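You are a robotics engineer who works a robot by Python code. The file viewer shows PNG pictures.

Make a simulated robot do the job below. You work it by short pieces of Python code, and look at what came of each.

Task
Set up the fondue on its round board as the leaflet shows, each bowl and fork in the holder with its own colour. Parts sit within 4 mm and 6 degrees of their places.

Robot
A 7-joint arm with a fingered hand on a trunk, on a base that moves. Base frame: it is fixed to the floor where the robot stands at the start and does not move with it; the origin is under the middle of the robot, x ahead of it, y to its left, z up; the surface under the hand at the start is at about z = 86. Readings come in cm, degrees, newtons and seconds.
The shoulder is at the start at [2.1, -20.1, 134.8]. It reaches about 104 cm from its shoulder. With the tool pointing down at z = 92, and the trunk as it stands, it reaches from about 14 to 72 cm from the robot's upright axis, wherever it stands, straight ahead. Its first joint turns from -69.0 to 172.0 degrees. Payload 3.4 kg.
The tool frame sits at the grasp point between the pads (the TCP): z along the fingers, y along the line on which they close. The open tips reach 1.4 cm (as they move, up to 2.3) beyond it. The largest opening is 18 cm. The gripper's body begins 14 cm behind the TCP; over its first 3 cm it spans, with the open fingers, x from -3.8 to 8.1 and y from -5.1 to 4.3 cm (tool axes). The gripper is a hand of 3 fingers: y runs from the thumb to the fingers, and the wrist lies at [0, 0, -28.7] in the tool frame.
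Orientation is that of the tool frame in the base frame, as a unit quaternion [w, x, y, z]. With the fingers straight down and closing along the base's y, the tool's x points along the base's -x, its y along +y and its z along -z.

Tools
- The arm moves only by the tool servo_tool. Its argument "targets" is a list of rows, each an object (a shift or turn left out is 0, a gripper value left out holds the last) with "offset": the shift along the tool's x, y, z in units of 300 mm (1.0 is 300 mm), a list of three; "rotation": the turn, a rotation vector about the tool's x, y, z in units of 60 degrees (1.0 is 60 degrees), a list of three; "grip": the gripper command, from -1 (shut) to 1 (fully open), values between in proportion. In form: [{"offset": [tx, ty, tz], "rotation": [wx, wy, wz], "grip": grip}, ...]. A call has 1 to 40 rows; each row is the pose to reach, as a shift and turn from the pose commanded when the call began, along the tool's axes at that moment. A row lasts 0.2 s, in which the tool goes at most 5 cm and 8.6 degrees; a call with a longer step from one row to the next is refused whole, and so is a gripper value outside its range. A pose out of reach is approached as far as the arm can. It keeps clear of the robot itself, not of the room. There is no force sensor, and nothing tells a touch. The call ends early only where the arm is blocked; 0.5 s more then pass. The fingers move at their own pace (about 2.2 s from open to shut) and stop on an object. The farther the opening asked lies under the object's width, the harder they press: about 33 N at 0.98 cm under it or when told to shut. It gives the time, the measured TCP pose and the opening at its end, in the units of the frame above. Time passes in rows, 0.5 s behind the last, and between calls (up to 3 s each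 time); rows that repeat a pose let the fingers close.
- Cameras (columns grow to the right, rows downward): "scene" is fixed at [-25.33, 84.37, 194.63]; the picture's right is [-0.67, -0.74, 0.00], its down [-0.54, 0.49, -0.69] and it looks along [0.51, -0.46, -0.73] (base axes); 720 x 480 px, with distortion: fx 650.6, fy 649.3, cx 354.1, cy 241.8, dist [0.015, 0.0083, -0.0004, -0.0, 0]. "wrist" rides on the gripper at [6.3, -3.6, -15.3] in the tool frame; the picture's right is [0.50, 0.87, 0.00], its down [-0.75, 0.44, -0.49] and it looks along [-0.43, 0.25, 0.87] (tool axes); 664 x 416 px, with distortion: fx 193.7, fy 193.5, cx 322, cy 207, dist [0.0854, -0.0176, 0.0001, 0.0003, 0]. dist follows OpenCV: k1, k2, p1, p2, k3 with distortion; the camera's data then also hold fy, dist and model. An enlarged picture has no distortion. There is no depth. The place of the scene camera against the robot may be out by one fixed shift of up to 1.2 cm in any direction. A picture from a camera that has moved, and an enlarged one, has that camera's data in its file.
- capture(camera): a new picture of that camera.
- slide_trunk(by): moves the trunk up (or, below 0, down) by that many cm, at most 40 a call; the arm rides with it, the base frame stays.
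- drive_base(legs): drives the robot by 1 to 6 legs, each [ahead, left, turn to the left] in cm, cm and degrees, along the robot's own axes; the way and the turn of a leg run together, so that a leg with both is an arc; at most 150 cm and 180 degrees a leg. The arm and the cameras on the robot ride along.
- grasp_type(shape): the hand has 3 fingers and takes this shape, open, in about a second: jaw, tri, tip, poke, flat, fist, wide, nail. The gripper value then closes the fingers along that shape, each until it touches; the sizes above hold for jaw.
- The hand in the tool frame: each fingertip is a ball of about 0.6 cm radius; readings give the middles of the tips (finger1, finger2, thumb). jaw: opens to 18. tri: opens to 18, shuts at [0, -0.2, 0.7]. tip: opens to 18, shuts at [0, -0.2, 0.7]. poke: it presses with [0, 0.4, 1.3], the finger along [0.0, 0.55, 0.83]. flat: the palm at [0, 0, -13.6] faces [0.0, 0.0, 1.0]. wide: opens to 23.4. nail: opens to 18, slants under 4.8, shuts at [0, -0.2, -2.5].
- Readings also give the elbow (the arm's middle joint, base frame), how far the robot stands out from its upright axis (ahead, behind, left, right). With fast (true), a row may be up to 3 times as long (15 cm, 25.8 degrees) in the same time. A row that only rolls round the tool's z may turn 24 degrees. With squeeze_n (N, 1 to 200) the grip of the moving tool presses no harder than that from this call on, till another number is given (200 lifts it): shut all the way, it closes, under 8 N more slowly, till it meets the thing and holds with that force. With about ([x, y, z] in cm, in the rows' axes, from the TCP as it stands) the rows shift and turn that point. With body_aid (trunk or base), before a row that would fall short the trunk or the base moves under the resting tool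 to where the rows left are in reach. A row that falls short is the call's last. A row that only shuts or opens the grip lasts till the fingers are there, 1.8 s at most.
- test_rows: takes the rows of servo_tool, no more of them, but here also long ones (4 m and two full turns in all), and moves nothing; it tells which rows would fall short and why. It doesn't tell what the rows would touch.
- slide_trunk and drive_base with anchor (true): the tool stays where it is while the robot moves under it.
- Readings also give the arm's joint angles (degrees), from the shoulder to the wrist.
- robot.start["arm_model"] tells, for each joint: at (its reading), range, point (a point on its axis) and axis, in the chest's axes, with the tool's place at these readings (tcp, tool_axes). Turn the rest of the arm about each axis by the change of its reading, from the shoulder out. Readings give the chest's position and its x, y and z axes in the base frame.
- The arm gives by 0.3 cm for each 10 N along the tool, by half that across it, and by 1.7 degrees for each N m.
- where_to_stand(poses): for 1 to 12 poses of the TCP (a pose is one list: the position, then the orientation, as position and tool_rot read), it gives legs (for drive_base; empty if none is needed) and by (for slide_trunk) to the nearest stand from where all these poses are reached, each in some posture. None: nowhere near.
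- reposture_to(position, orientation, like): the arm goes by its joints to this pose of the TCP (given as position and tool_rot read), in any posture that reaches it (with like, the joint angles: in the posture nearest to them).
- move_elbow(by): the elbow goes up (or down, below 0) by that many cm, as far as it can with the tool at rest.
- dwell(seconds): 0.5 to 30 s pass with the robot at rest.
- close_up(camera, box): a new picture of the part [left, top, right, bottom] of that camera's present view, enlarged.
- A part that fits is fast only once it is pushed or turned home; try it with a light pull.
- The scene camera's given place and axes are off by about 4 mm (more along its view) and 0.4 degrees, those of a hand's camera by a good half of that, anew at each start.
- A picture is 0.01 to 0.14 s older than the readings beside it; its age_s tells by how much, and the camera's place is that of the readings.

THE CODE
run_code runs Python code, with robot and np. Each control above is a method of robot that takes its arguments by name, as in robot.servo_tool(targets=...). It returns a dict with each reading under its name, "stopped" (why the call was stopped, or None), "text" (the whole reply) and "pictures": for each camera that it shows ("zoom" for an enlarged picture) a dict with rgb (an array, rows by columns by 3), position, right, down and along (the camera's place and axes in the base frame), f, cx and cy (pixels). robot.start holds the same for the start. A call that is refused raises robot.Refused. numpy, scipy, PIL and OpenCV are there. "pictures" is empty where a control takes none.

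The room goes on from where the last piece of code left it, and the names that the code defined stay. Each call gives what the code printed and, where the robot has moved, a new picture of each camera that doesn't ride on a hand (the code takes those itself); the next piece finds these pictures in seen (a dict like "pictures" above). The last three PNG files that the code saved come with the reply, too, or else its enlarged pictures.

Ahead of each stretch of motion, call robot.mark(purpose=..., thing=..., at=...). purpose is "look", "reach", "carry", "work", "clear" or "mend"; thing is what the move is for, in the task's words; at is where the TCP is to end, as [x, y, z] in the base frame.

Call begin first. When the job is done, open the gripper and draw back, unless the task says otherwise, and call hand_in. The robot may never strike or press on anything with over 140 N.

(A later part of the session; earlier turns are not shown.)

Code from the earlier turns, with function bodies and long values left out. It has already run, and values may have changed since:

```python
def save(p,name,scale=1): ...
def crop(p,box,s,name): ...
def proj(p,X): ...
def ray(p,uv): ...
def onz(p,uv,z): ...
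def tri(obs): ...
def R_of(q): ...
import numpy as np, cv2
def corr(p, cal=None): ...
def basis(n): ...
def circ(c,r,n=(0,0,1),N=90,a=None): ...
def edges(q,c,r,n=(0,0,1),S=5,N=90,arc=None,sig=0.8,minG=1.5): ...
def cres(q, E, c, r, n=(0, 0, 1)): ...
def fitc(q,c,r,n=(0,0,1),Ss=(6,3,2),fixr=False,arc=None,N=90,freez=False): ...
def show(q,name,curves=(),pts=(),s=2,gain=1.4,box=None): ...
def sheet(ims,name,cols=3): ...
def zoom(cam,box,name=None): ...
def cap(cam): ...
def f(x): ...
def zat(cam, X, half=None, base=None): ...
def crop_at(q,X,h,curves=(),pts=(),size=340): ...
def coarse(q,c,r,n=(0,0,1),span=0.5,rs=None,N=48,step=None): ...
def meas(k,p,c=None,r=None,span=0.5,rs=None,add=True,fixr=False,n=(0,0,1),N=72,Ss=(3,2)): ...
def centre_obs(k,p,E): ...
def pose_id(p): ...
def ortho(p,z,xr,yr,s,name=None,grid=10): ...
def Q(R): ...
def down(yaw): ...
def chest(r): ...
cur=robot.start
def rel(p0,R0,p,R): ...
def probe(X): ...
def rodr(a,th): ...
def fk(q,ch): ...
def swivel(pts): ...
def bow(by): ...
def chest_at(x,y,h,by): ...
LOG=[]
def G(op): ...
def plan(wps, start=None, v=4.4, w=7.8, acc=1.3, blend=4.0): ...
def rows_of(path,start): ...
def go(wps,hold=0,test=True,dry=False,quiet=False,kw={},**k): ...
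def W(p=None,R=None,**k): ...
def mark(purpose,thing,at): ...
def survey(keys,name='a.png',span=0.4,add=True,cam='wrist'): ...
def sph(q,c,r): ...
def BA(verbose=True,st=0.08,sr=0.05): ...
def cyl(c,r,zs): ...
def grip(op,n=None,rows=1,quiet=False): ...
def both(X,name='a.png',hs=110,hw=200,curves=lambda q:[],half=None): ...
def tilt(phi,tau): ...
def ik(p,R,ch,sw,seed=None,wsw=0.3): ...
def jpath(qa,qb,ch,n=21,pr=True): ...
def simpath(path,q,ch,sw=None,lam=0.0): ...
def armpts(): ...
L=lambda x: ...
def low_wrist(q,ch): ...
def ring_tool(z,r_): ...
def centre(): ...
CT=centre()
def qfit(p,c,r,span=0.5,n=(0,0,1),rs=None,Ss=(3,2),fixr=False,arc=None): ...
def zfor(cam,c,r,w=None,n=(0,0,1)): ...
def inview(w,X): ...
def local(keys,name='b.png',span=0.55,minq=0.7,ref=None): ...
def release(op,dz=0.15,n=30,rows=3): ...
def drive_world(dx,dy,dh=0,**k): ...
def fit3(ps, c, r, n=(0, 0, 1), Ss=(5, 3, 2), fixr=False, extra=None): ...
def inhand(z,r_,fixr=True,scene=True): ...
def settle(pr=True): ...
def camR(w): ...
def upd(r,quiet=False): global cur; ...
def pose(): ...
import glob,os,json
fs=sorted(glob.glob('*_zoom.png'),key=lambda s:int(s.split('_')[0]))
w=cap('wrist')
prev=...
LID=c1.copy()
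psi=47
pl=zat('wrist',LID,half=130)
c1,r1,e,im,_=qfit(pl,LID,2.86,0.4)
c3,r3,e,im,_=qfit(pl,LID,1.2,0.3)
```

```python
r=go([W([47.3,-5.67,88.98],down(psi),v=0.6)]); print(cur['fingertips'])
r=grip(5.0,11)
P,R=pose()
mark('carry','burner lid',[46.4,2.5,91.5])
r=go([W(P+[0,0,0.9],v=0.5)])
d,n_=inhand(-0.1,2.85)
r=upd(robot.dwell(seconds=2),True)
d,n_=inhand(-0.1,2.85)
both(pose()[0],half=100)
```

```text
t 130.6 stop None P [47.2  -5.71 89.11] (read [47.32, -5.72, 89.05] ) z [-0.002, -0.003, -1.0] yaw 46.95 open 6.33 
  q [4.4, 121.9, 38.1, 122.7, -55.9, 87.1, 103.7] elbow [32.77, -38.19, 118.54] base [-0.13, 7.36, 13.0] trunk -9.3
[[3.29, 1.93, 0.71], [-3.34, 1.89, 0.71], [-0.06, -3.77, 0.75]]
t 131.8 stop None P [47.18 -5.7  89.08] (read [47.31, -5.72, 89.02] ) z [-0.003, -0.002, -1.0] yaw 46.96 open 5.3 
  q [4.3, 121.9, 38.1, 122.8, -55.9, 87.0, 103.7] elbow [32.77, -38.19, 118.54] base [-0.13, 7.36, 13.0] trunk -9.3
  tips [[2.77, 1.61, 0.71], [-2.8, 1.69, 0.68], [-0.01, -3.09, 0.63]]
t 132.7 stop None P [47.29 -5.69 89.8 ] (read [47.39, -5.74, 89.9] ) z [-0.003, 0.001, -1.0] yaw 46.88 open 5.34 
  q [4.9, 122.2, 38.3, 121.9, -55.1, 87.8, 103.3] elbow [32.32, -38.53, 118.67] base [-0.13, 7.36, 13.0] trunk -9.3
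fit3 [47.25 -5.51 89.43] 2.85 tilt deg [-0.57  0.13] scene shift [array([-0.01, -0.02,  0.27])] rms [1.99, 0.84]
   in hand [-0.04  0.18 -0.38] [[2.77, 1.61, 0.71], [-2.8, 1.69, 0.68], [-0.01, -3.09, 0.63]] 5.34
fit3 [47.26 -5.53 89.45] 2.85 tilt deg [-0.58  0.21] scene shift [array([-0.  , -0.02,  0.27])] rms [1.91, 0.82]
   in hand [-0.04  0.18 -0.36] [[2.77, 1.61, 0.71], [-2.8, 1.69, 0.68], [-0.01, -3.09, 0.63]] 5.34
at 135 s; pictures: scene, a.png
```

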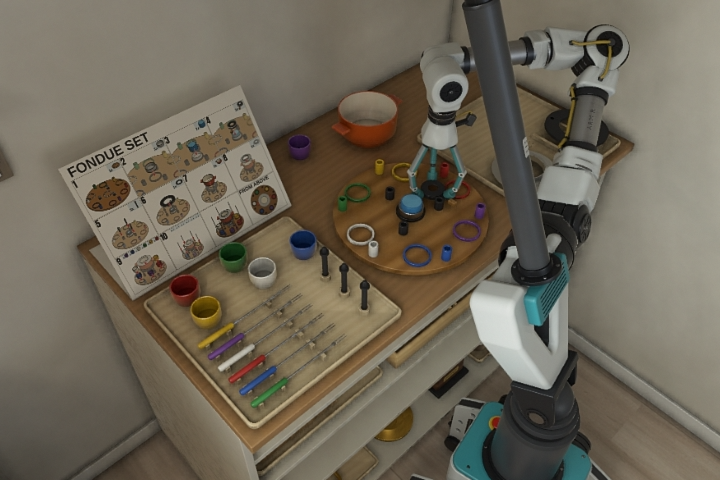

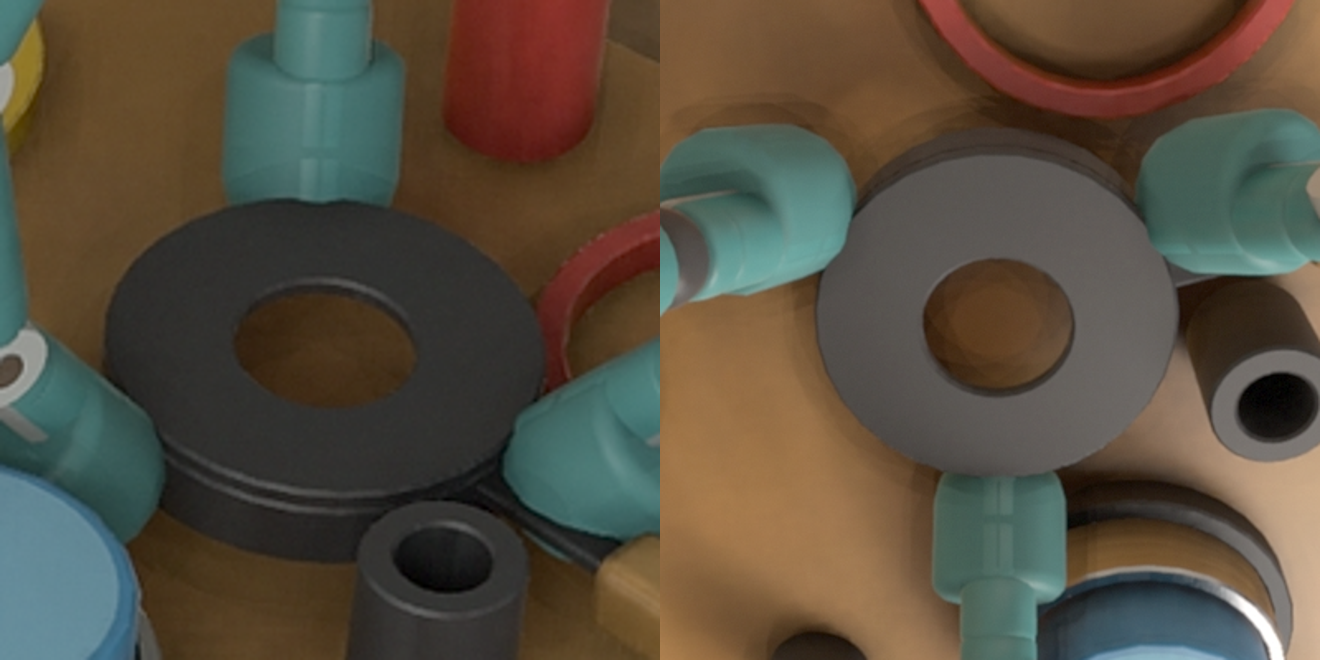

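```python
def lidpose(z=-0.2):
    P,R=pose(); cc=P+[0,0,z]; pw=zfor('wrist',cc,3.3); ps=zat('scene',cc)
    a,ra,ea,i1,_=qfit(pw,cc,2.85,0.3,rs=[2.8,2.83,2.86,2.89]); b,rb,eb,i2,_=qfit(pw,cc,1.2,0.3); s,rs_,es,i3,_=qfit(ps,cc,1.19,0.4)
    X,e=tri([(corr(pw),proj(corr(pw),b)[0]),(corr(ps),proj(corr(ps),s)[0])])
    print('outer',a-P,round(ra,3),ea,'hole',b-P,round(rb,3),'tri',X-P,np.round(e,2),cur['opening'],cur['fingertips']); return a-P
d=lidpose()
P,R=pose()
r=go([W([P[0],P[1],93.5],down(46.2),v=1.2,b=1.2),W([46.42,2.5,93.3],v=1.8)],v=2,acc=0.6)
d=lidpose()
off=local(['s0','s1','s2','hg','rg','rw'])
both(pose()[0]+[0,0,-1],half=100)
```

```text
outer [-0.06  0.09 -0.2 ] 2.858 (0.41, np.float64(0.75)) hole [-0.09  0.09 -0.2 ] 1.228 tri [-0.05  0.09 -0.15] [0.05 0.05] 5.34 [[2.77, 1.61, 0.71], [-2.8, 1.69, 0.68], [-0.01, -3.09, 0.63]]
t 137.5 stop None P [46.46  2.43 93.41] (read [46.45, 2.6, 93.3] ) z [0.005, -0.004, -1.0] yaw 46.38 open 5.34 
  q [1.4, 136.3, 45.1, 117.8, -46.1, 82.8, 108.4] elbow [34.49, -30.9, 124.79] base [-0.12, 7.36, 13.0] trunk -9.3
outer [-0.03  0.07 -0.2 ] 2.864 (0.43, np.float64(0.72)) hole [-0.1   0.08 -0.2 ] 1.221 tri [-0.06  0.18 -0.41] [0.01 0.01] 5.34 [[2.77, 1.61, 0.71], [-2.8, 1.69, 0.68], [-0.01, -3.09, 0.63]]
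   s0 [ 0.13 -0.13  0.  ] 0.623 0.28 0.72 True
   s1 [ 0.03 -0.18  0.  ] 0.625 0.2 0.93 True
   s2 [ 0.05 -0.12  0.  ] 0.62 0.18 0.99 True
   hg [ 0.18 -0.03  0.  ] 0.637 0.25 1.0 True
   rg [ 0.17 -0.1   0.  ] 2.656 0.27 0.96 True
   rw [ 0.11 -0.07  0.  ] 2.649 0.21 0.71 True
local offset [ 0.06 -0.19  0.13] rms 0.012 ['s0', 's1', 's2', 'hg', 'rg', 'rw']
at 137 s; pictures: scene, b.png, a.png
```

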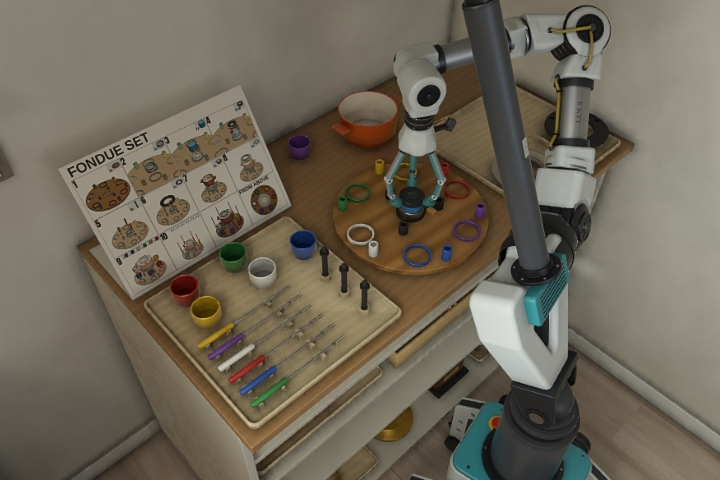

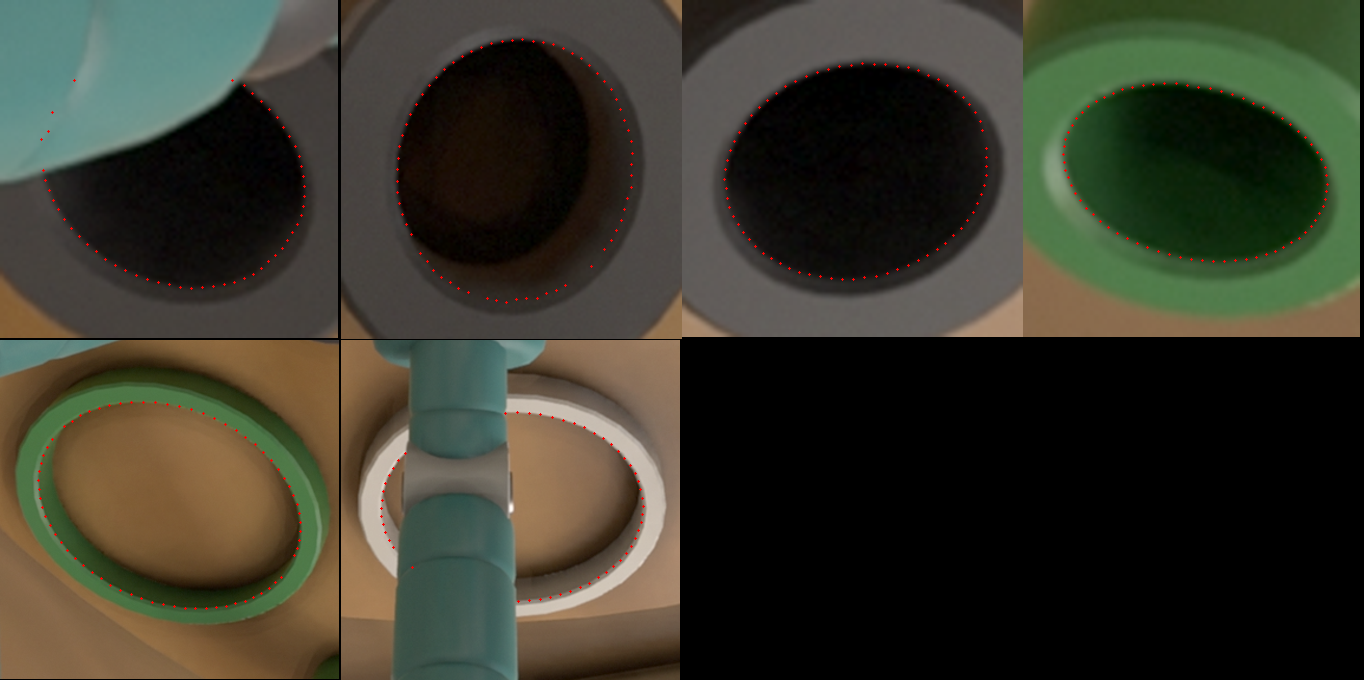

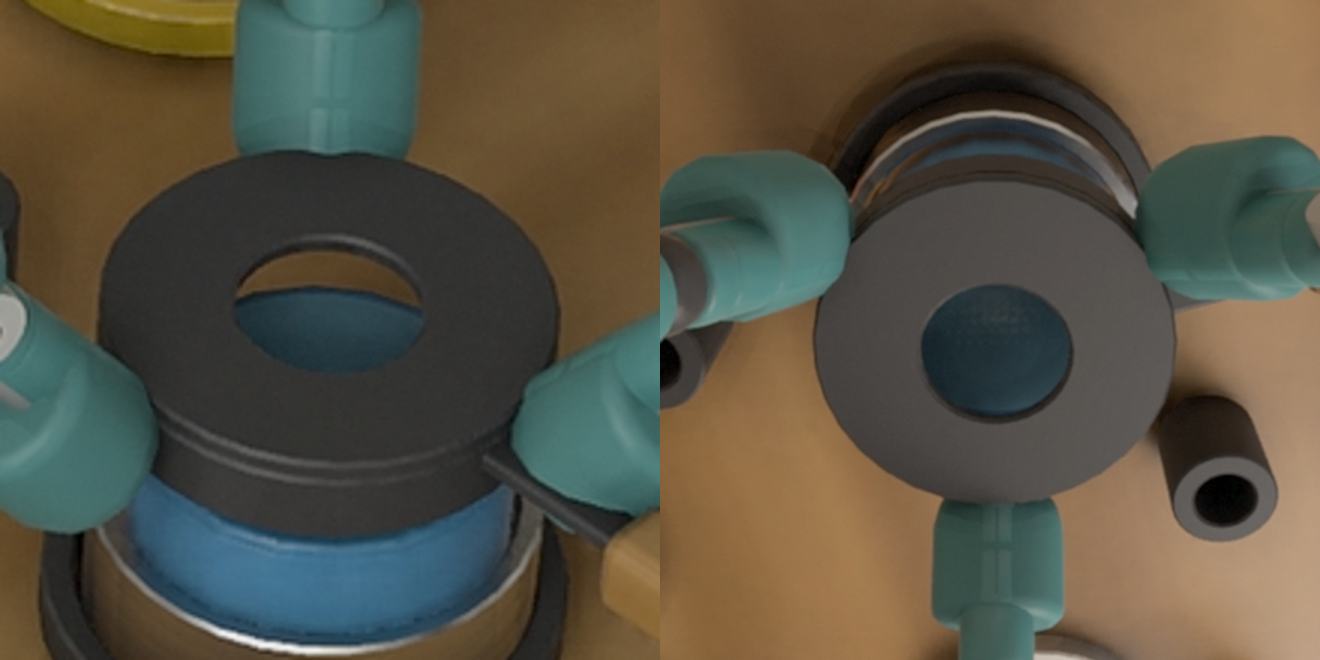

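```python
P,R=pose()
r=go([W(P+[0.06,-0.17,-0.55],v=0.5,b=0.15),W(P+[0.06,-0.17,-1.7],v=0.5)])
d=lidpose()
both(pose()[0]+[0,0,-1],half=100)
P,R=pose(); ortho(zat('scene',P),P[2]-0.45,(37,52),(-5,10),55,'c.png',grid=2)
```

```text
t 138.9 stop None P [46.51  2.4  91.7 ] (read [46.44, 2.32, 91.68] ) z [0.006, -0.004, -1.0] yaw 46.55 open 5.3 
  q [0.6, 135.7, 44.1, 119.3, -47.6, 80.9, 108.9] elbow [34.75, -31.0, 124.25] base [-0.13, 7.36, 13.0] trunk -9.3
outer [-0.05  0.09 -0.2 ] 2.854 (0.51, np.float64(0.71)) hole [-0.1   0.07 -0.2 ] 1.223 tri [-0.1   0.09 -0.25] [0.01 0.01] 5.3 [[2.77, 1.61, 0.71], [-2.8, 1.69, 0.68], [-0.01, -3.09, 0.63]]
at 139 s; pictures: scene, a.png, c.png
```

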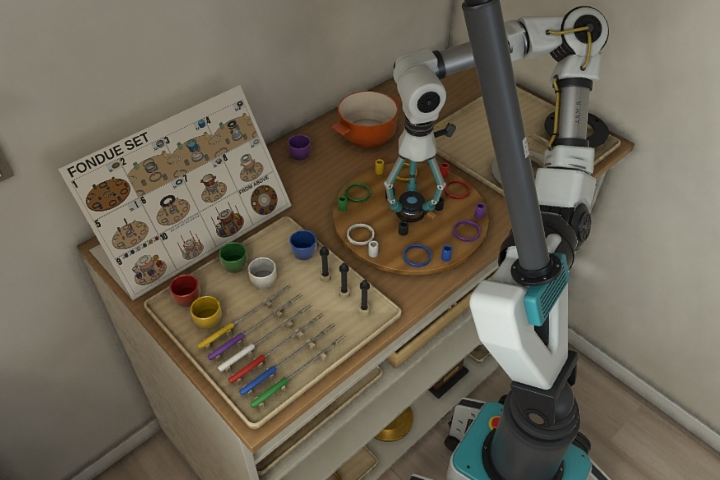

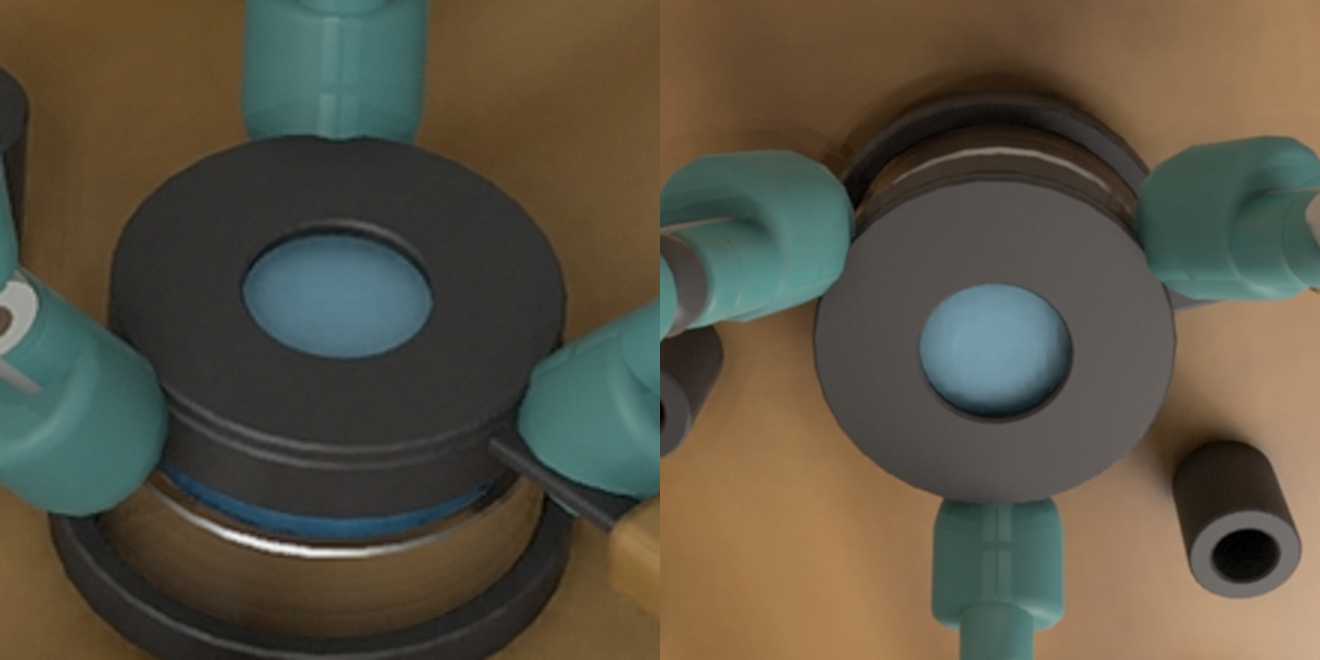

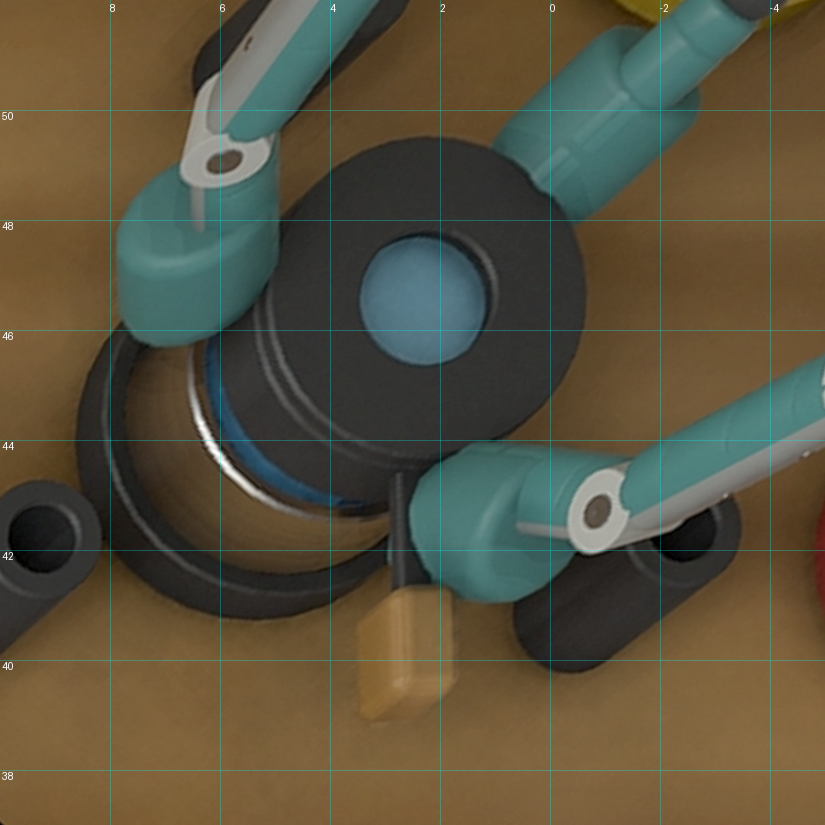

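```python
mark('clear','burner lid',[46.5,2.4,111])
P,R=pose()
path=[(P+[0,0,z],R,6.8) for z in(0,0,0.1,0.6,1.5,2.5)]
r=upd(robot.servo_tool(targets=rows_of(path,(P,R)),squeeze_n=30))
r=upd(robot.slide_trunk(by=18))
cc=np.array([CT[0],CT[1],91.42]); c2,r2,e,im2,_=qfit(zat('scene',cc),cc,1.19,0.5); print('lid seated',c2,r2,e)
w=cap('wrist'); save(w,'b.png',2)
ps=zoom('scene',[285,235,405,315]); show(corr(ps),'a.png',s=2,gain=2)
u=proj(corr(w),[38,29,92])[0]; pw=zat('wrist',[38,29,92],half=70); show(corr(pw),'c.png',s=2,gain=2)
```

```text
t 141.5 stop None P [46.34  2.23 94.07] (read [46.35, 2.36, 94.16] ) z [0.005, -0.005, -1.0] yaw 46.46 open 6.75 
  q [2.4, 136.2, 44.8, 117.0, -45.4, 83.8, 107.5] elbow [34.07, -31.27, 125.12] base [-0.13, 7.36, 13.0] trunk -9.3
t 144.3 stop None P [ 46.5    2.28 111.95] (read [46.46, 2.16, 112.13] ) z [-0.006, -0.006, -1.0] yaw 46.42 open 6.75 
  q [-15.3, 147.0, 33.0, 105.0, -39.9, 77.5, 93.8] elbow [27.04, -26.75, 146.6] base [-0.14, 7.36, 13.0] trunk -27.3
lid seated [46.35  2.56 91.42] 1.1316305857125981 (0.44, np.float64(0.88))
at 144 s; pictures: scene, b.png, a.png, c.png
```

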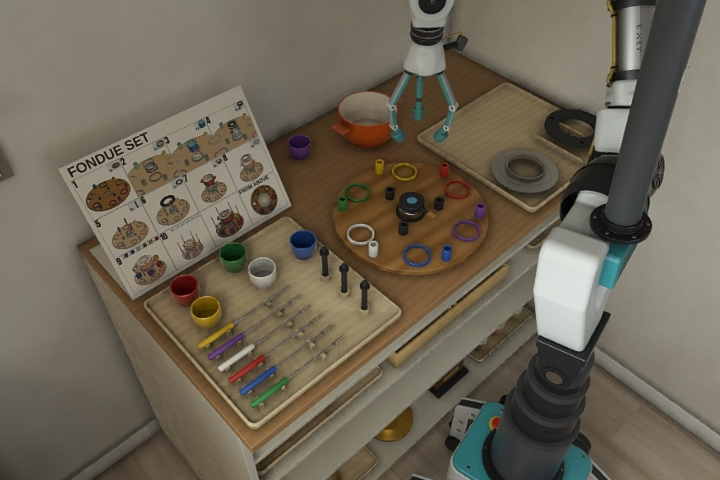

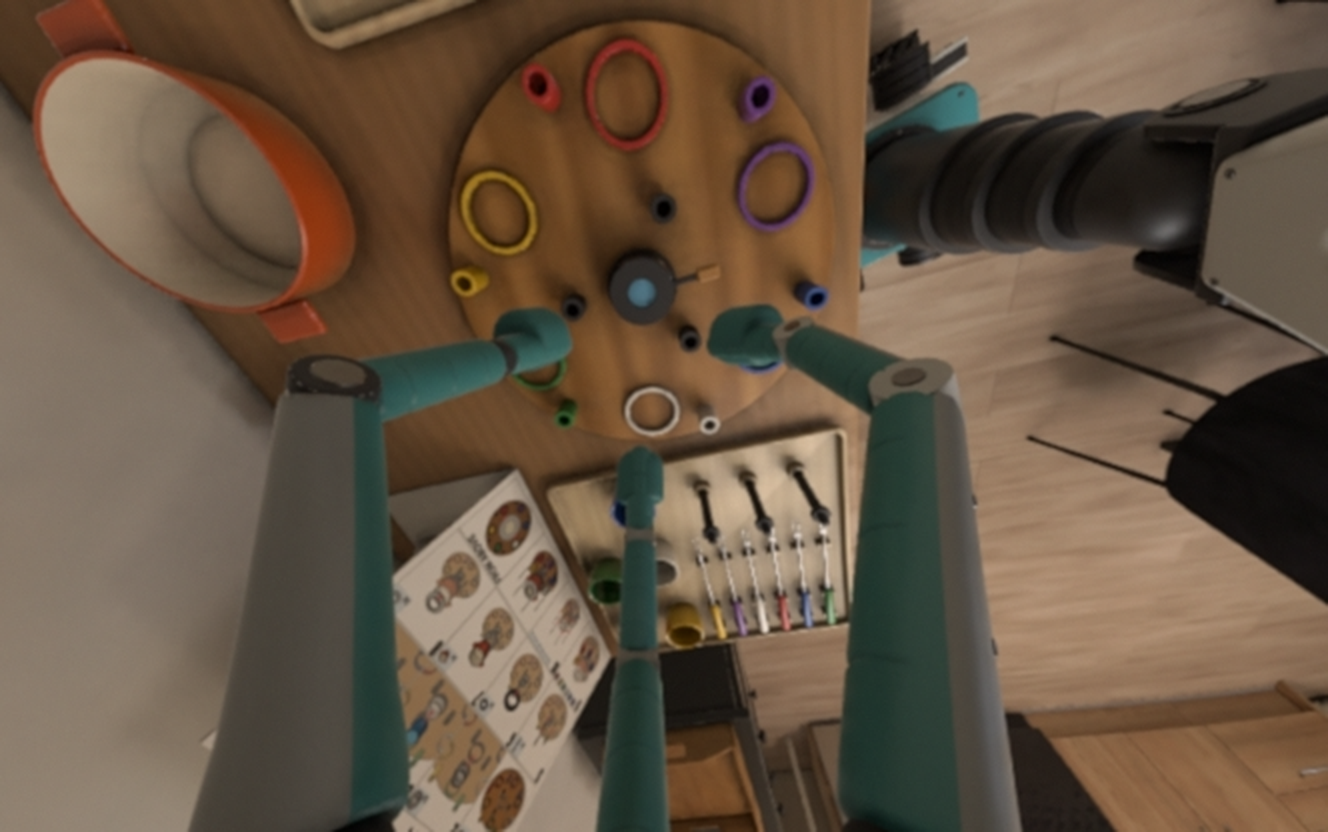

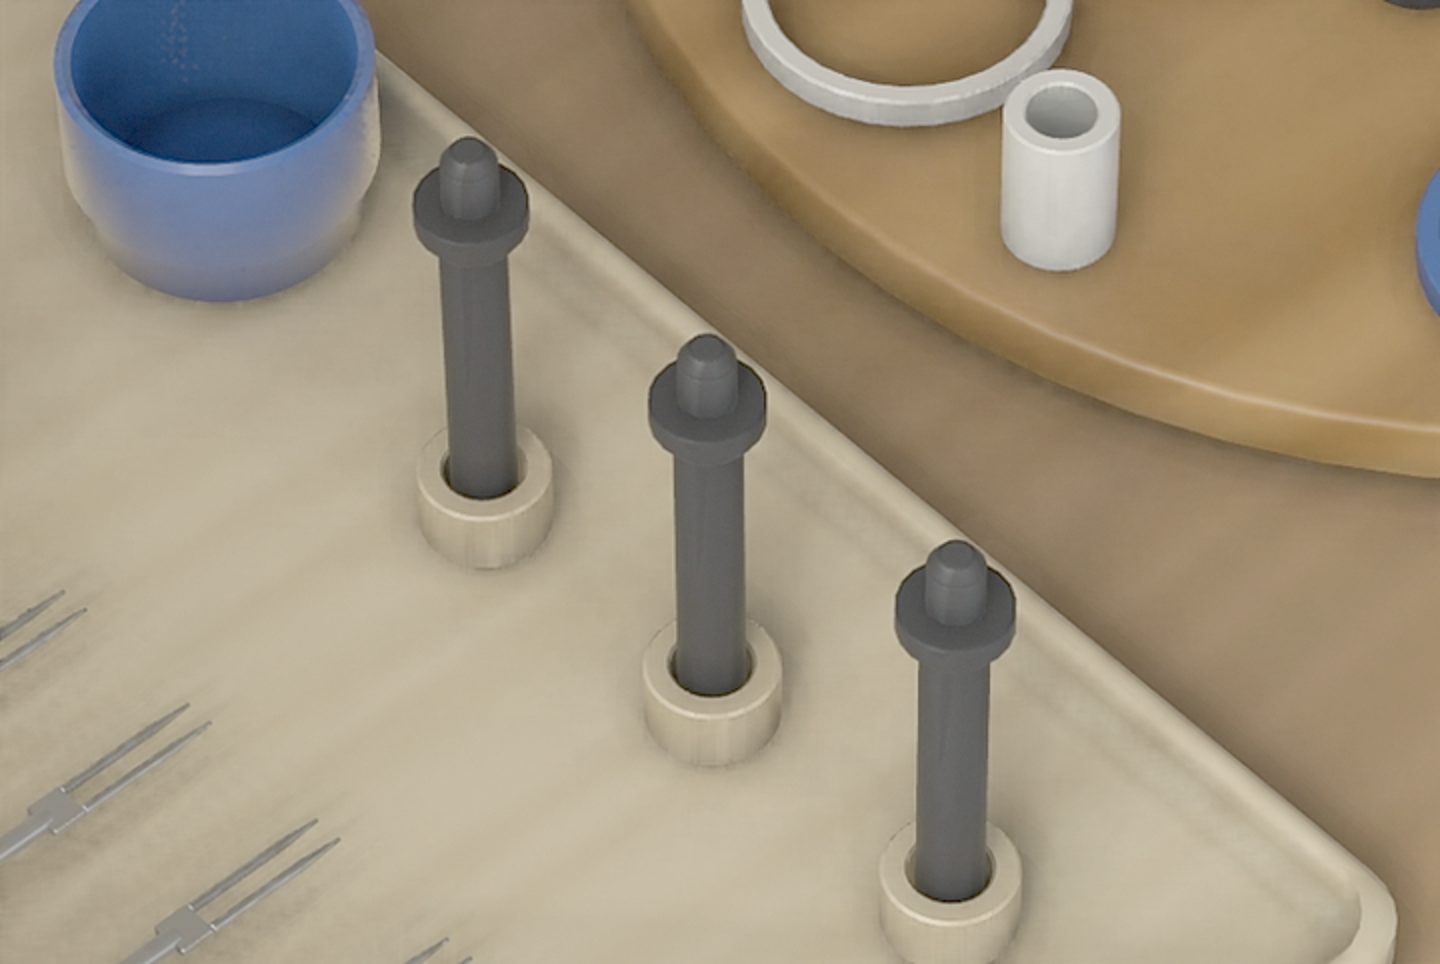

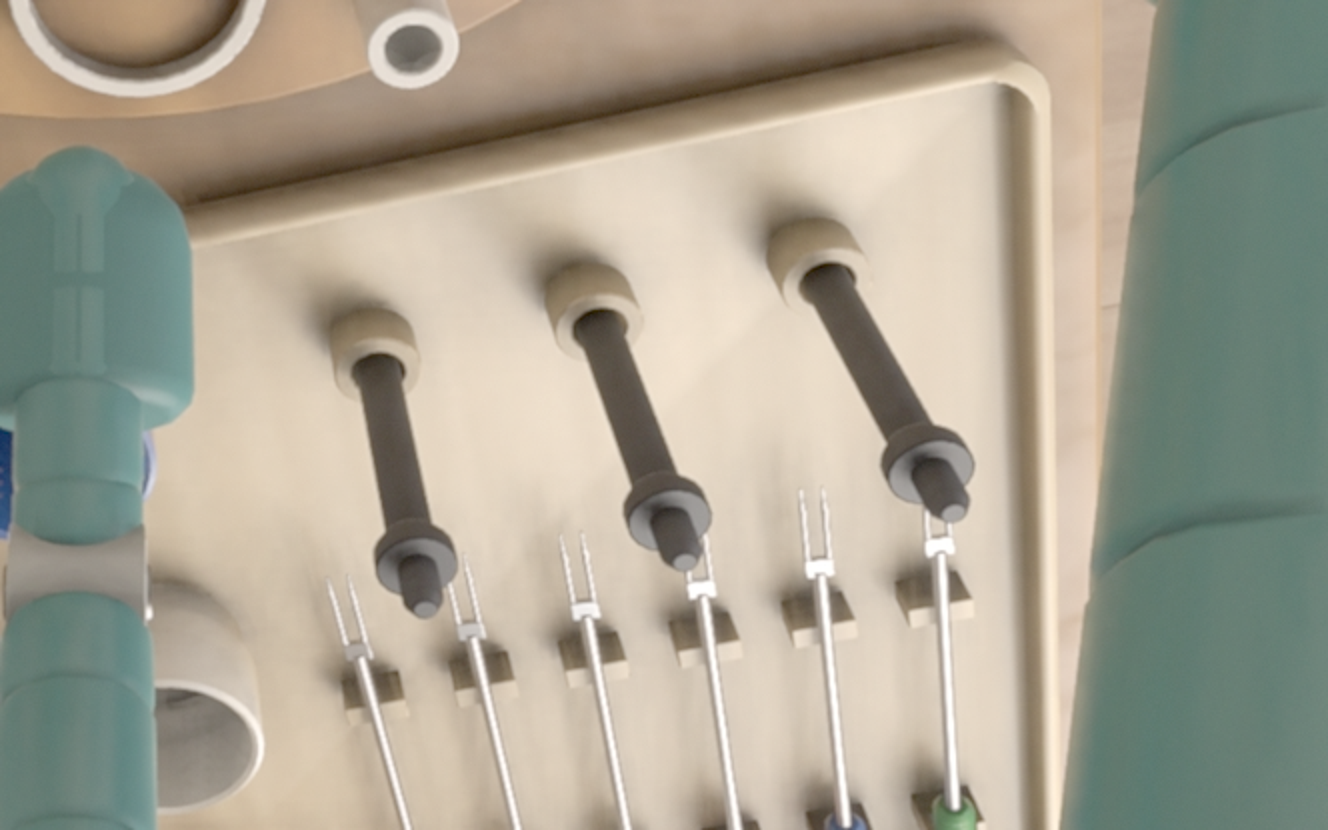

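```python
def px(u,s=2): return (np.array(u,float))/s-0.5
LEG=[]
for i in range(3):
    t=tri([(corr(ps),px([(468,148),(707,345),(955,551)][i])),(corr(pw),px([(424,608),(684,561),(954,510)][i]))])
    c=tri([(corr(ps),px([(470,198),(707,397),(955,603)][i])),(corr(pw),px([(416,566),(668,516),(930,470)][i]))])
    s=tri([(corr(ps),px([(484,468),(712,666),(951,872)][i])),(corr(pw),px([(377,371),(599,327),(824,282)][i]))])
    print(t[0],c[0],s[0],np.round([t[1][0],c[1][0],s[1][0]],2)); LEG.append(c[0])
    print(qfit(ps,c[0],0.9,0.15,rs=[.86,.9,.94])[:3])
ch=chest(cur); qn=np.array(cur['joint angles'])
for z in(102,106):
  for sw in(70,85,100):
    q,e=ik(np.r_[LEG[0][:2],z],down(40),ch,sw,seed=[100,20,-80,80,-90,95,120]); print(z,sw,q.round(0),round(e,2)); jpath(qn,q,ch)
```

```text
[45.05 29.47 96.15] [45.06 29.46 94.87] [45.06 29.46 87.81] [0.03 0.04 0.02]
(array([45.05, 29.49, 94.87]), np.float64(0.9802558889881625), (0.32, np.float64(0.76)))
[39.04 29.37 96.15] [39.06 29.34 94.79] [39.02 29.39 87.78] [0.03 0.05 0.03]
(array([39.1 , 29.36, 94.79]), np.float64(0.9807245944307226), (0.33, np.float64(0.76)))
[33.04 29.27 96.14] [33.05 29.27 94.83] [33.04 29.3  87.74] [0.07 0.04 0.  ]
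(array([33.07, 29.29, 94.83]), np.float64(0.9785659602301169), (0.33, np.float64(0.74)))
102 70 [ 93.   6. -64.  81. -97. 115. 136.] 0.0
  tcp [ 45.06 -21.69  96.61] [ 54.91  29.46 115.9 ] elbow [ 18.32 -47.83 103.14] [ 46.87  -3.08 146.63] wrist min [ 45.06 -34.38 119.7 ]
102 85 [103.   9. -78.  81. -85. 104. 136.] 0.0
  tcp [ 45.06 -20.42  99.54] [ 55.36  29.46 116.28] elbow [ 17.67 -47.92 106.05] [ 47.12  -5.14 146.63] wrist min [ 45.06 -34.8  121.  ]
102 100 [114.  10. -93.  81. -73.  93. 134.] 0.0
  tcp [ 45.06 -19.27 102.  ] [ 55.74  29.46 116.63] elbow [ 17.01 -47.98 108.22] [ 46.8   -6.16 146.63] wrist min [ 45.06 -35.14 121.83]
106 70 [ 98.   6. -64.  79. -93. 115. 136.] 0.48
  tcp [ 45.09 -21.49  99.83] [ 55.62  29.49 116.61] elbow [ 18.07 -47.84 104.51] [ 47.05  -3.14 146.63] wrist min [ 45.18 -35.09 122.14]
106 85 [106.   8. -77.  78. -83. 106. 136.] 0.0
  tcp [ 45.06 -20.54 102.22] [ 55.84  29.46 116.94] elbow [ 17.5  -47.9  106.67] [ 47.07  -4.66 146.63] wrist min [ 45.06 -35.53 123.13]
106 100 [116.  10. -92.  79. -70.  96. 133.] 0.0
  tcp [ 45.06 -19.37 104.95] [ 56.    29.46 117.25] elbow [ 16.84 -48.   108.88] [ 46.62  -5.95 146.63] wrist min [ 45.06 -35.85 123.71]
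at 144 s; pictures: none, as the robot has not moved
```

```python
tg=np.r_[LEG[0][:2],103]; q,e=ik(tg,down(40),ch,95,seed=[100,20,-80,80,-90,95,120])
mark('reach','first leg',[LEG[0][0],LEG[0][1],94.4])
r=upd(robot.reposture_to(position=tg.tolist(),orientation=Q(down(40)),like=q.tolist()))
r=go([W(np.r_[LEG[0][:2],98.3],down(40),g=3.4,v=2)])
def legtop(X):
    pw=zfor('wrist',X,1.6); c,r_,e,im,_=qfit(pw,X,0.98,0.45,Ss=(3,2)); print('collar',c,round(r_,3),e); return c,im
c,im=legtop(LEG[0]); im.save('b.png')
both(LEG[0]+[0,0,-2],half=100,hs=200)
```

```text
Traceback (most recent call last):
  File "code82", line 3, in <module>
    r=upd(robot.reposture_to(position=tg.tolist(),orientation=Q(down(40)),like=q.tolist()))
          ~~~~~~~~~~~~~~~~~~^^^^^^^^^^^^^^^^^^^^^^^^^^^^^^^^^^^^^^^^^^^^^^^^^^^^^^^^^^^^^^
Refused: it found no way there; nothing moved
at 144 s; pictures: scene
```

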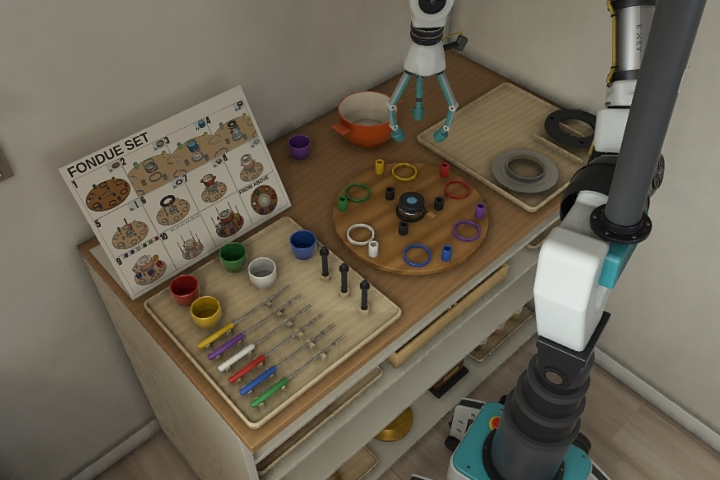

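```python
def dev(T):
    a,b=T[0],T[-1]; t=np.clip((T-a)@(b-a)/max((b-a)@(b-a),1e-9),0,1); return np.linalg.norm(T-(a+t[:,None]*(b-a)),axis=1).max()
res=[]
for X in([45,29,104],[46,15,105],[46,5,106],[42,15,106],[40,25,105],[50,0,106],[40,5,106]):
  for sw in(85,100,115,130):
    q,e=ik(np.array(X,float),down(40),ch,sw,seed=[100,20,-80,80,-90,95,120]); T,E,_=jpath(qn,q,ch,pr=False)
    if e<0.05: print(X,sw,q.round(0),'dev',dev(T).round(1),'minz',T[:,2].min().round(1),'len',np.linalg.norm(np.diff(T,axis=0),axis=1).sum().round(0))
```

```text
[45, 29, 104] 85 [105.   9. -78.  80. -83. 105. 136.] dev 24.3 minz 101.0 len 84.0
[45, 29, 104] 100 [115.  11. -93.  81. -71.  94. 134.] dev 23.2 minz 103.8 len 80.0
[45, 29, 104] 115 [ 126.   10. -107.   82.  -59.   84.  129.] dev 22.2 minz 104.0 len 78.0
[45, 29, 104] 130 [ 136.    6. -122.   84.  -46.   74.  123.] dev 21.0 minz 104.0 len 79.0
[46, 15, 105] 85 [106.  30. -78.  98. -78. 105. 134.] dev 22.6 minz 103.1 len 64.0
[46, 15, 105] 100 [120.  31. -96.  98. -69.  93. 130.] dev 21.9 minz 104.9 len 62.0
[46, 15, 105] 115 [ 133.   29. -114.   99.  -58.   82.  124.] dev 21.1 minz 105.0 len 62.0
[46, 15, 105] 130 [ 145.   24. -131.  101.  -47.   72.  116.] dev 20.0 minz 104.8 len 67.0
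[46, 5, 106] 85 [110.  45. -80. 106. -74. 106. 127.] dev 22.7 minz 104.3 len 54.0
[46, 5, 106] 100 [ 127.   46. -103.  107.  -66.   93.  123.] dev 22.3 minz 105.4 len 53.0
[46, 5, 106] 115 [ 144.   42. -125.  107.  -57.   82.  116.] dev 21.5 minz 105.5 len 56.0
[46, 5, 106] 130 [ 156.   34. -143.  109.  -46.   71.  107.] dev 20.3 minz 105.1 len 62.0
[42, 15, 106] 85 [107.  30. -77. 103. -76. 106. 140.] dev 21.2 minz 104.6 len 61.0
[42, 15, 106] 100 [121.  31. -94. 104. -67.  94. 136.] dev 20.5 minz 106.0 len 59.0
[42, 15, 106] 115 [ 135.   30. -112.  104.  -57.   82.  129.] dev 20.0 minz 106.0 len 60.0
[42, 15, 106] 130 [ 148.   25. -128.  106.  -46.   72.  121.] dev 18.9 minz 106.0 len 65.0
[40, 25, 105] 85 [105.  14. -76.  93. -79. 106. 145.] dev 21.7 minz 103.4 len 74.0
[40, 25, 105] 100 [117.  16. -91.  94. -69.  94. 142.] dev 20.9 minz 105.0 len 72.0
[40, 25, 105] 115 [ 129.   15. -106.   95.  -58.   83.  136.] dev 20.1 minz 105.0 len 71.0
[40, 25, 105] 130 [ 140.   12. -120.   96.  -46.   73.  129.] dev 19.1 minz 105.0 len 74.0
[50, 0, 106] 85 [112.  51. -84. 102. -76. 106. 117.] dev 22.8 minz 103.8 len 54.0
[50, 0, 106] 100 [ 131.   51. -110.  103.  -67.   94.  112.] dev 22.5 minz 104.3 len 54.0
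[50, 0, 106] 115 [ 147.   45. -132.  104.  -57.   82.  106.] dev 21.7 minz 104.5 len 57.0
[40, 5, 106] 85 [110.  46. -78. 115. -71. 105. 137.] dev 20.6 minz 105.4 len 49.0
[40, 5, 106] 100 [ 129.   47. -101.  116.  -64.   93.  131.] dev 20.4 minz 106.0 len 49.0
[40, 5, 106] 115 [ 146.   43. -122.  117.  -56.   81.  124.] dev 20.0 minz 106.0 len 54.0
[40, 5, 106] 130 [ 160.   36. -141.  118.  -46.   70.  114.] dev 18.8 minz 105.7 len 60.0
at 144 s; pictures: none, as the robot has not moved
```

```python
import inspect
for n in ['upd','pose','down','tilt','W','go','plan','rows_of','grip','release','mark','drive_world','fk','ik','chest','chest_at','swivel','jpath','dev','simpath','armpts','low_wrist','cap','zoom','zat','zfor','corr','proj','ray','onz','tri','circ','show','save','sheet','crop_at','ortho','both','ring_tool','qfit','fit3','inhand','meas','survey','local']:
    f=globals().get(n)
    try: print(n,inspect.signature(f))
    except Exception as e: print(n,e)
print(cur['text'])
a=cap('scene'); save(a['rgb'],'sc.png') if False else None
from PIL import Image
Image.fromarray(a['rgb']).resize((1440,960)).save('sc.png')
```

```text
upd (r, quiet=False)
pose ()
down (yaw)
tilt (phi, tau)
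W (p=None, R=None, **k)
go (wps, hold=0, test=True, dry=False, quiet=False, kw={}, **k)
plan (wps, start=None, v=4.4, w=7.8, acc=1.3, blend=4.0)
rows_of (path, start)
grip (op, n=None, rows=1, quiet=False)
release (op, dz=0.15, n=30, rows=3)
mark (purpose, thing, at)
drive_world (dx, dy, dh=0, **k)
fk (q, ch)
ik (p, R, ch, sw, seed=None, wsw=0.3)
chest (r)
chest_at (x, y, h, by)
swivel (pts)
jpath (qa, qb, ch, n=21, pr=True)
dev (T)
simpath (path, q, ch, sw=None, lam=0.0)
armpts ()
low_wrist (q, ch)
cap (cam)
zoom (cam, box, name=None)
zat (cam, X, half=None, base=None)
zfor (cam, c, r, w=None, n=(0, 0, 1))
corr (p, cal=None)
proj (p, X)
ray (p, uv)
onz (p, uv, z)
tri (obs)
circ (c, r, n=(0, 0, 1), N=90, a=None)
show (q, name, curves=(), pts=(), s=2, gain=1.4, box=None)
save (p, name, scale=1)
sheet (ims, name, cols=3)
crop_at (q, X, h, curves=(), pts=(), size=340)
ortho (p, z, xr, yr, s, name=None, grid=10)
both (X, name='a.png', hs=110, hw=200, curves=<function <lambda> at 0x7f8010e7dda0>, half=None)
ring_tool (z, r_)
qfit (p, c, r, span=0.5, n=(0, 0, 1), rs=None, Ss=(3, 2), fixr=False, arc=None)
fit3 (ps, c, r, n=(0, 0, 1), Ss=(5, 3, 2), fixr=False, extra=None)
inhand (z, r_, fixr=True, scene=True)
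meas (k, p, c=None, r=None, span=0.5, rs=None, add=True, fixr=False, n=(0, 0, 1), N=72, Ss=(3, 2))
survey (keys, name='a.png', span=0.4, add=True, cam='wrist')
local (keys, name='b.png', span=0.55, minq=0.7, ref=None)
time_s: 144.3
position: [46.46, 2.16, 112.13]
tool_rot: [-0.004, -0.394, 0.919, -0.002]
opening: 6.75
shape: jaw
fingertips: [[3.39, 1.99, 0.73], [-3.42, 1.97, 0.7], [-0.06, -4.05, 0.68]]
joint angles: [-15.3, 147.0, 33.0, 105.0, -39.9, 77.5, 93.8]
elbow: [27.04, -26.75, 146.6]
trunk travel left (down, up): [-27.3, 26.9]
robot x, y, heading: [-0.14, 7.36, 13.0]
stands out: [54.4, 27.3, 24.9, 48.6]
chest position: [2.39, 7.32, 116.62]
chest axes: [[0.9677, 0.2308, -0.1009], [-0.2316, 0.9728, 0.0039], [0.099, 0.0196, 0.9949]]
at 144 s; pictures: sc.png
```

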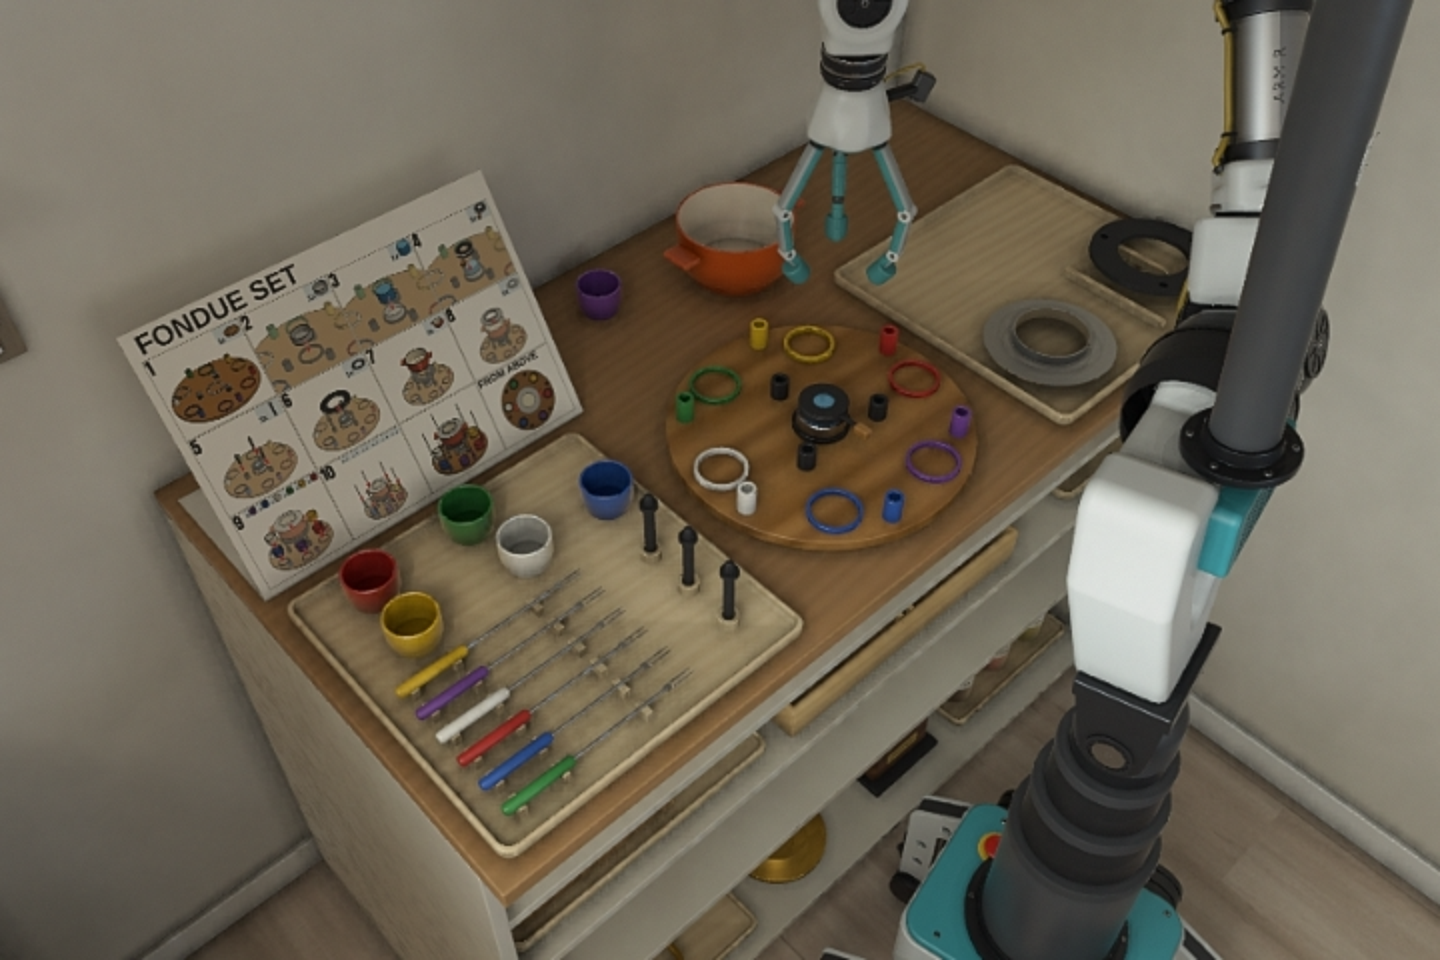

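```python
ch=chest(cur); q0=np.array(cur['joint angles'])
np.set_printoptions(precision=1,suppress=True,linewidth=200)
for tgt,sw,yaw in (([40,25,105],130,40),([43,27,105],130,40),([43,27,105],120,40),([43,27,105],110,40),([43,27,105],140,40),([40,27,104],125,40),([36,27,104],125,40),([33,29.3,104],125,40)):
    q,e=ik(np.array(tgt,float),down(yaw),ch,sw,seed=[140,12,-120,96,-46,73,129])
    T,E,Wr=jpath(q0,q,ch,41,False)
    print(tgt,sw,q,round(e,2),'dev',round(dev(T),1),'tcp',T.min(0),T.max(0),'elbow',E.min(0),E.max(0))
q,e=ik(np.array([40,25,105.]),down(40),ch,130,seed=[140,12,-120,96,-46,73,129])
for s in np.linspace(0,1,11):
    a,b,pts,ax=fk(q0+(q-q0)*s,ch); print(a,'z axis',b[:,2],'wrist',pts[5],'elbow',pts[3])
```

```text
[40, 25, 105] 130 [ 140.3   12.2 -119.8   96.2  -46.3   72.6  128.5] 0.0 dev 19.2 tcp [ 37.7 -15.3 105. ] [ 52.5  26.5 117.3] elbow [ 15.3 -48.3 112.5] [ 44.   -9.7 146.6]
[43, 27, 105] 130 [ 138.2    9.4 -120.9   89.1  -45.7   74.1  124.7] 0.0 dev 20.2 tcp [ 40.6 -16.2 105. ] [ 54.2  28.1 117.4] elbow [ 15.6 -48.2 111.7] [ 44.6  -7.7 146.6]
[43, 27, 105] 120 [ 131.2   11.8 -111.4   87.9  -54.3   80.3  129.7] 0.0 dev 21.0 tcp [ 42. -17. 105.] [ 54.3  27.3 117.3] elbow [ 15.8 -48.2 111.3] [ 45.1  -8.5 146.6]
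[43, 27, 105] 110 [ 123.9   13.2 -101.6   87.1  -62.4   87.1  133.8] 0.0 dev 21.6 tcp [ 42.8 -17.8 105. ] [ 54.2  27.  117.1] elbow [ 16.2 -48.2 110.5] [ 45.7  -8.8 146.6]
[43, 27, 105] 140 [ 144.8    6.1 -129.8   90.5  -36.5   68.5  118.6] 0.0 dev 19.5 tcp [ 38.8 -15.3 105. ] [ 53.9  29.3 117.6] elbow [ 15.4 -48.3 112. ] [ 44.3  -6.4 146.6]
[40, 27, 104] 125 [ 134.9   10.7 -114.7   93.2  -51.    75.3  132. ] 0.0 dev 19.7 tcp [ 38.5 -15.8 104. ] [ 53.3  27.8 117.2] elbow [ 15.7 -48.2 111.6] [ 44.8  -8.1 146.6]
[36, 27, 104] 125 [ 135.7   10.3 -112.    98.   -51.3   74.4  137.8] 0.0 dev 18.8 tcp [ 34.7 -14.9 104. ] [ 52.1  27.9 117.1] elbow [ 15.7 -48.2 111.7] [ 44.7  -7.9 146.6]
[33, 29.3, 104] 125 [ 135.2    6.5 -109.1   97.5  -51.3   74.5  142.2] 0.0 dev 18.5 tcp [ 32.  -14.5 104. ] [ 52.2  30.  117.3] elbow [ 15.9 -48.2 111.2] [ 45.2  -5.3 146.6]
[ 46.1   2.9 112.2] z axis [-0. -0. -1.] wrist [ 46.1   3.3 141. ] elbow [ 27.1 -26.6 146.6]
[ 49.5  -6.8 116.6] z axis [ 0.1  0.2 -1. ] wrist [ 46.7 -11.9 144.7] elbow [ 20.3 -36.2 143.4]
[ 50.6 -13.5 117.1] z axis [ 0.2  0.4 -0.9] wrist [ 45.9 -24.7 143.1] elbow [ 16.  -43.4 136.2]
[ 51.3 -15.2 115. ] z axis [ 0.2  0.6 -0.8] wrist [ 46.4 -32.3 137.5] elbow [ 15.6 -47.5 127.2]
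[ 52.3 -11.3 112.7] z axis [ 0.1  0.8 -0.6] wrist [ 49.4 -33.  131.2] elbow [ 19.2 -48.1 118.9]
[ 52.3  -2.9 111.8] z axis [-0.   0.8 -0.5] wrist [ 53.6 -27.1 127.3] elbow [ 25.9 -45.4 113.6]
[ 50.1   7.4 112.4] z axis [-0.2  0.8 -0.5] wrist [ 56.5 -16.4 127.2] elbow [ 33.7 -40.1 112.7]
[ 45.5  17.  112.8] z axis [-0.4  0.7 -0.6] wrist [ 55.9  -3.6 129.9] elbow [ 40.4 -33.  116.5]
[ 40.3  23.8 111.2] z axis [-0.4  0.5 -0.8] wrist [ 51.5   8.8 133. ] elbow [ 43.8 -25.1 124.1]
[ 37.7  26.5 107.8] z axis [-0.3  0.3 -0.9] wrist [ 45.3  18.6 134.3] elbow [ 42.8 -17.1 133.4]
[ 40.  25. 105.] z axis [ 0. -0. -1.] wrist [ 40.   25.  133.7] elbow [ 37.3  -9.7 142.3]
at 144 s; pictures: none, as the robot has not moved
```

```python
np.set_printoptions(precision=2,suppress=True,linewidth=200)
tgt=np.array([33.05,29.2,104.]); Rg=down(40)
q,e=ik(tgt,Rg,ch,125,seed=[135,6.5,-109,97.5,-51,74.5,142]); print(q,e,dev(jpath(q0,q,ch,41,False)[0]))
mark('reach','first leg',[33.05,29.27,94.3])
try:
    r=robot.reposture_to(position=list(map(float,tgt)),orientation=list(map(float,Q(Rg))),like=list(map(float,q))); upd(r); print(r['text'])
except robot.Refused as e: print('REF',e)
```

```text
[ 135.22    6.65 -109.13   97.65  -51.32   74.49  142.15] 2.647348729744056e-13 18.47985843462074
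REF it found no way there; nothing moved
at 144 s; pictures: scene
```

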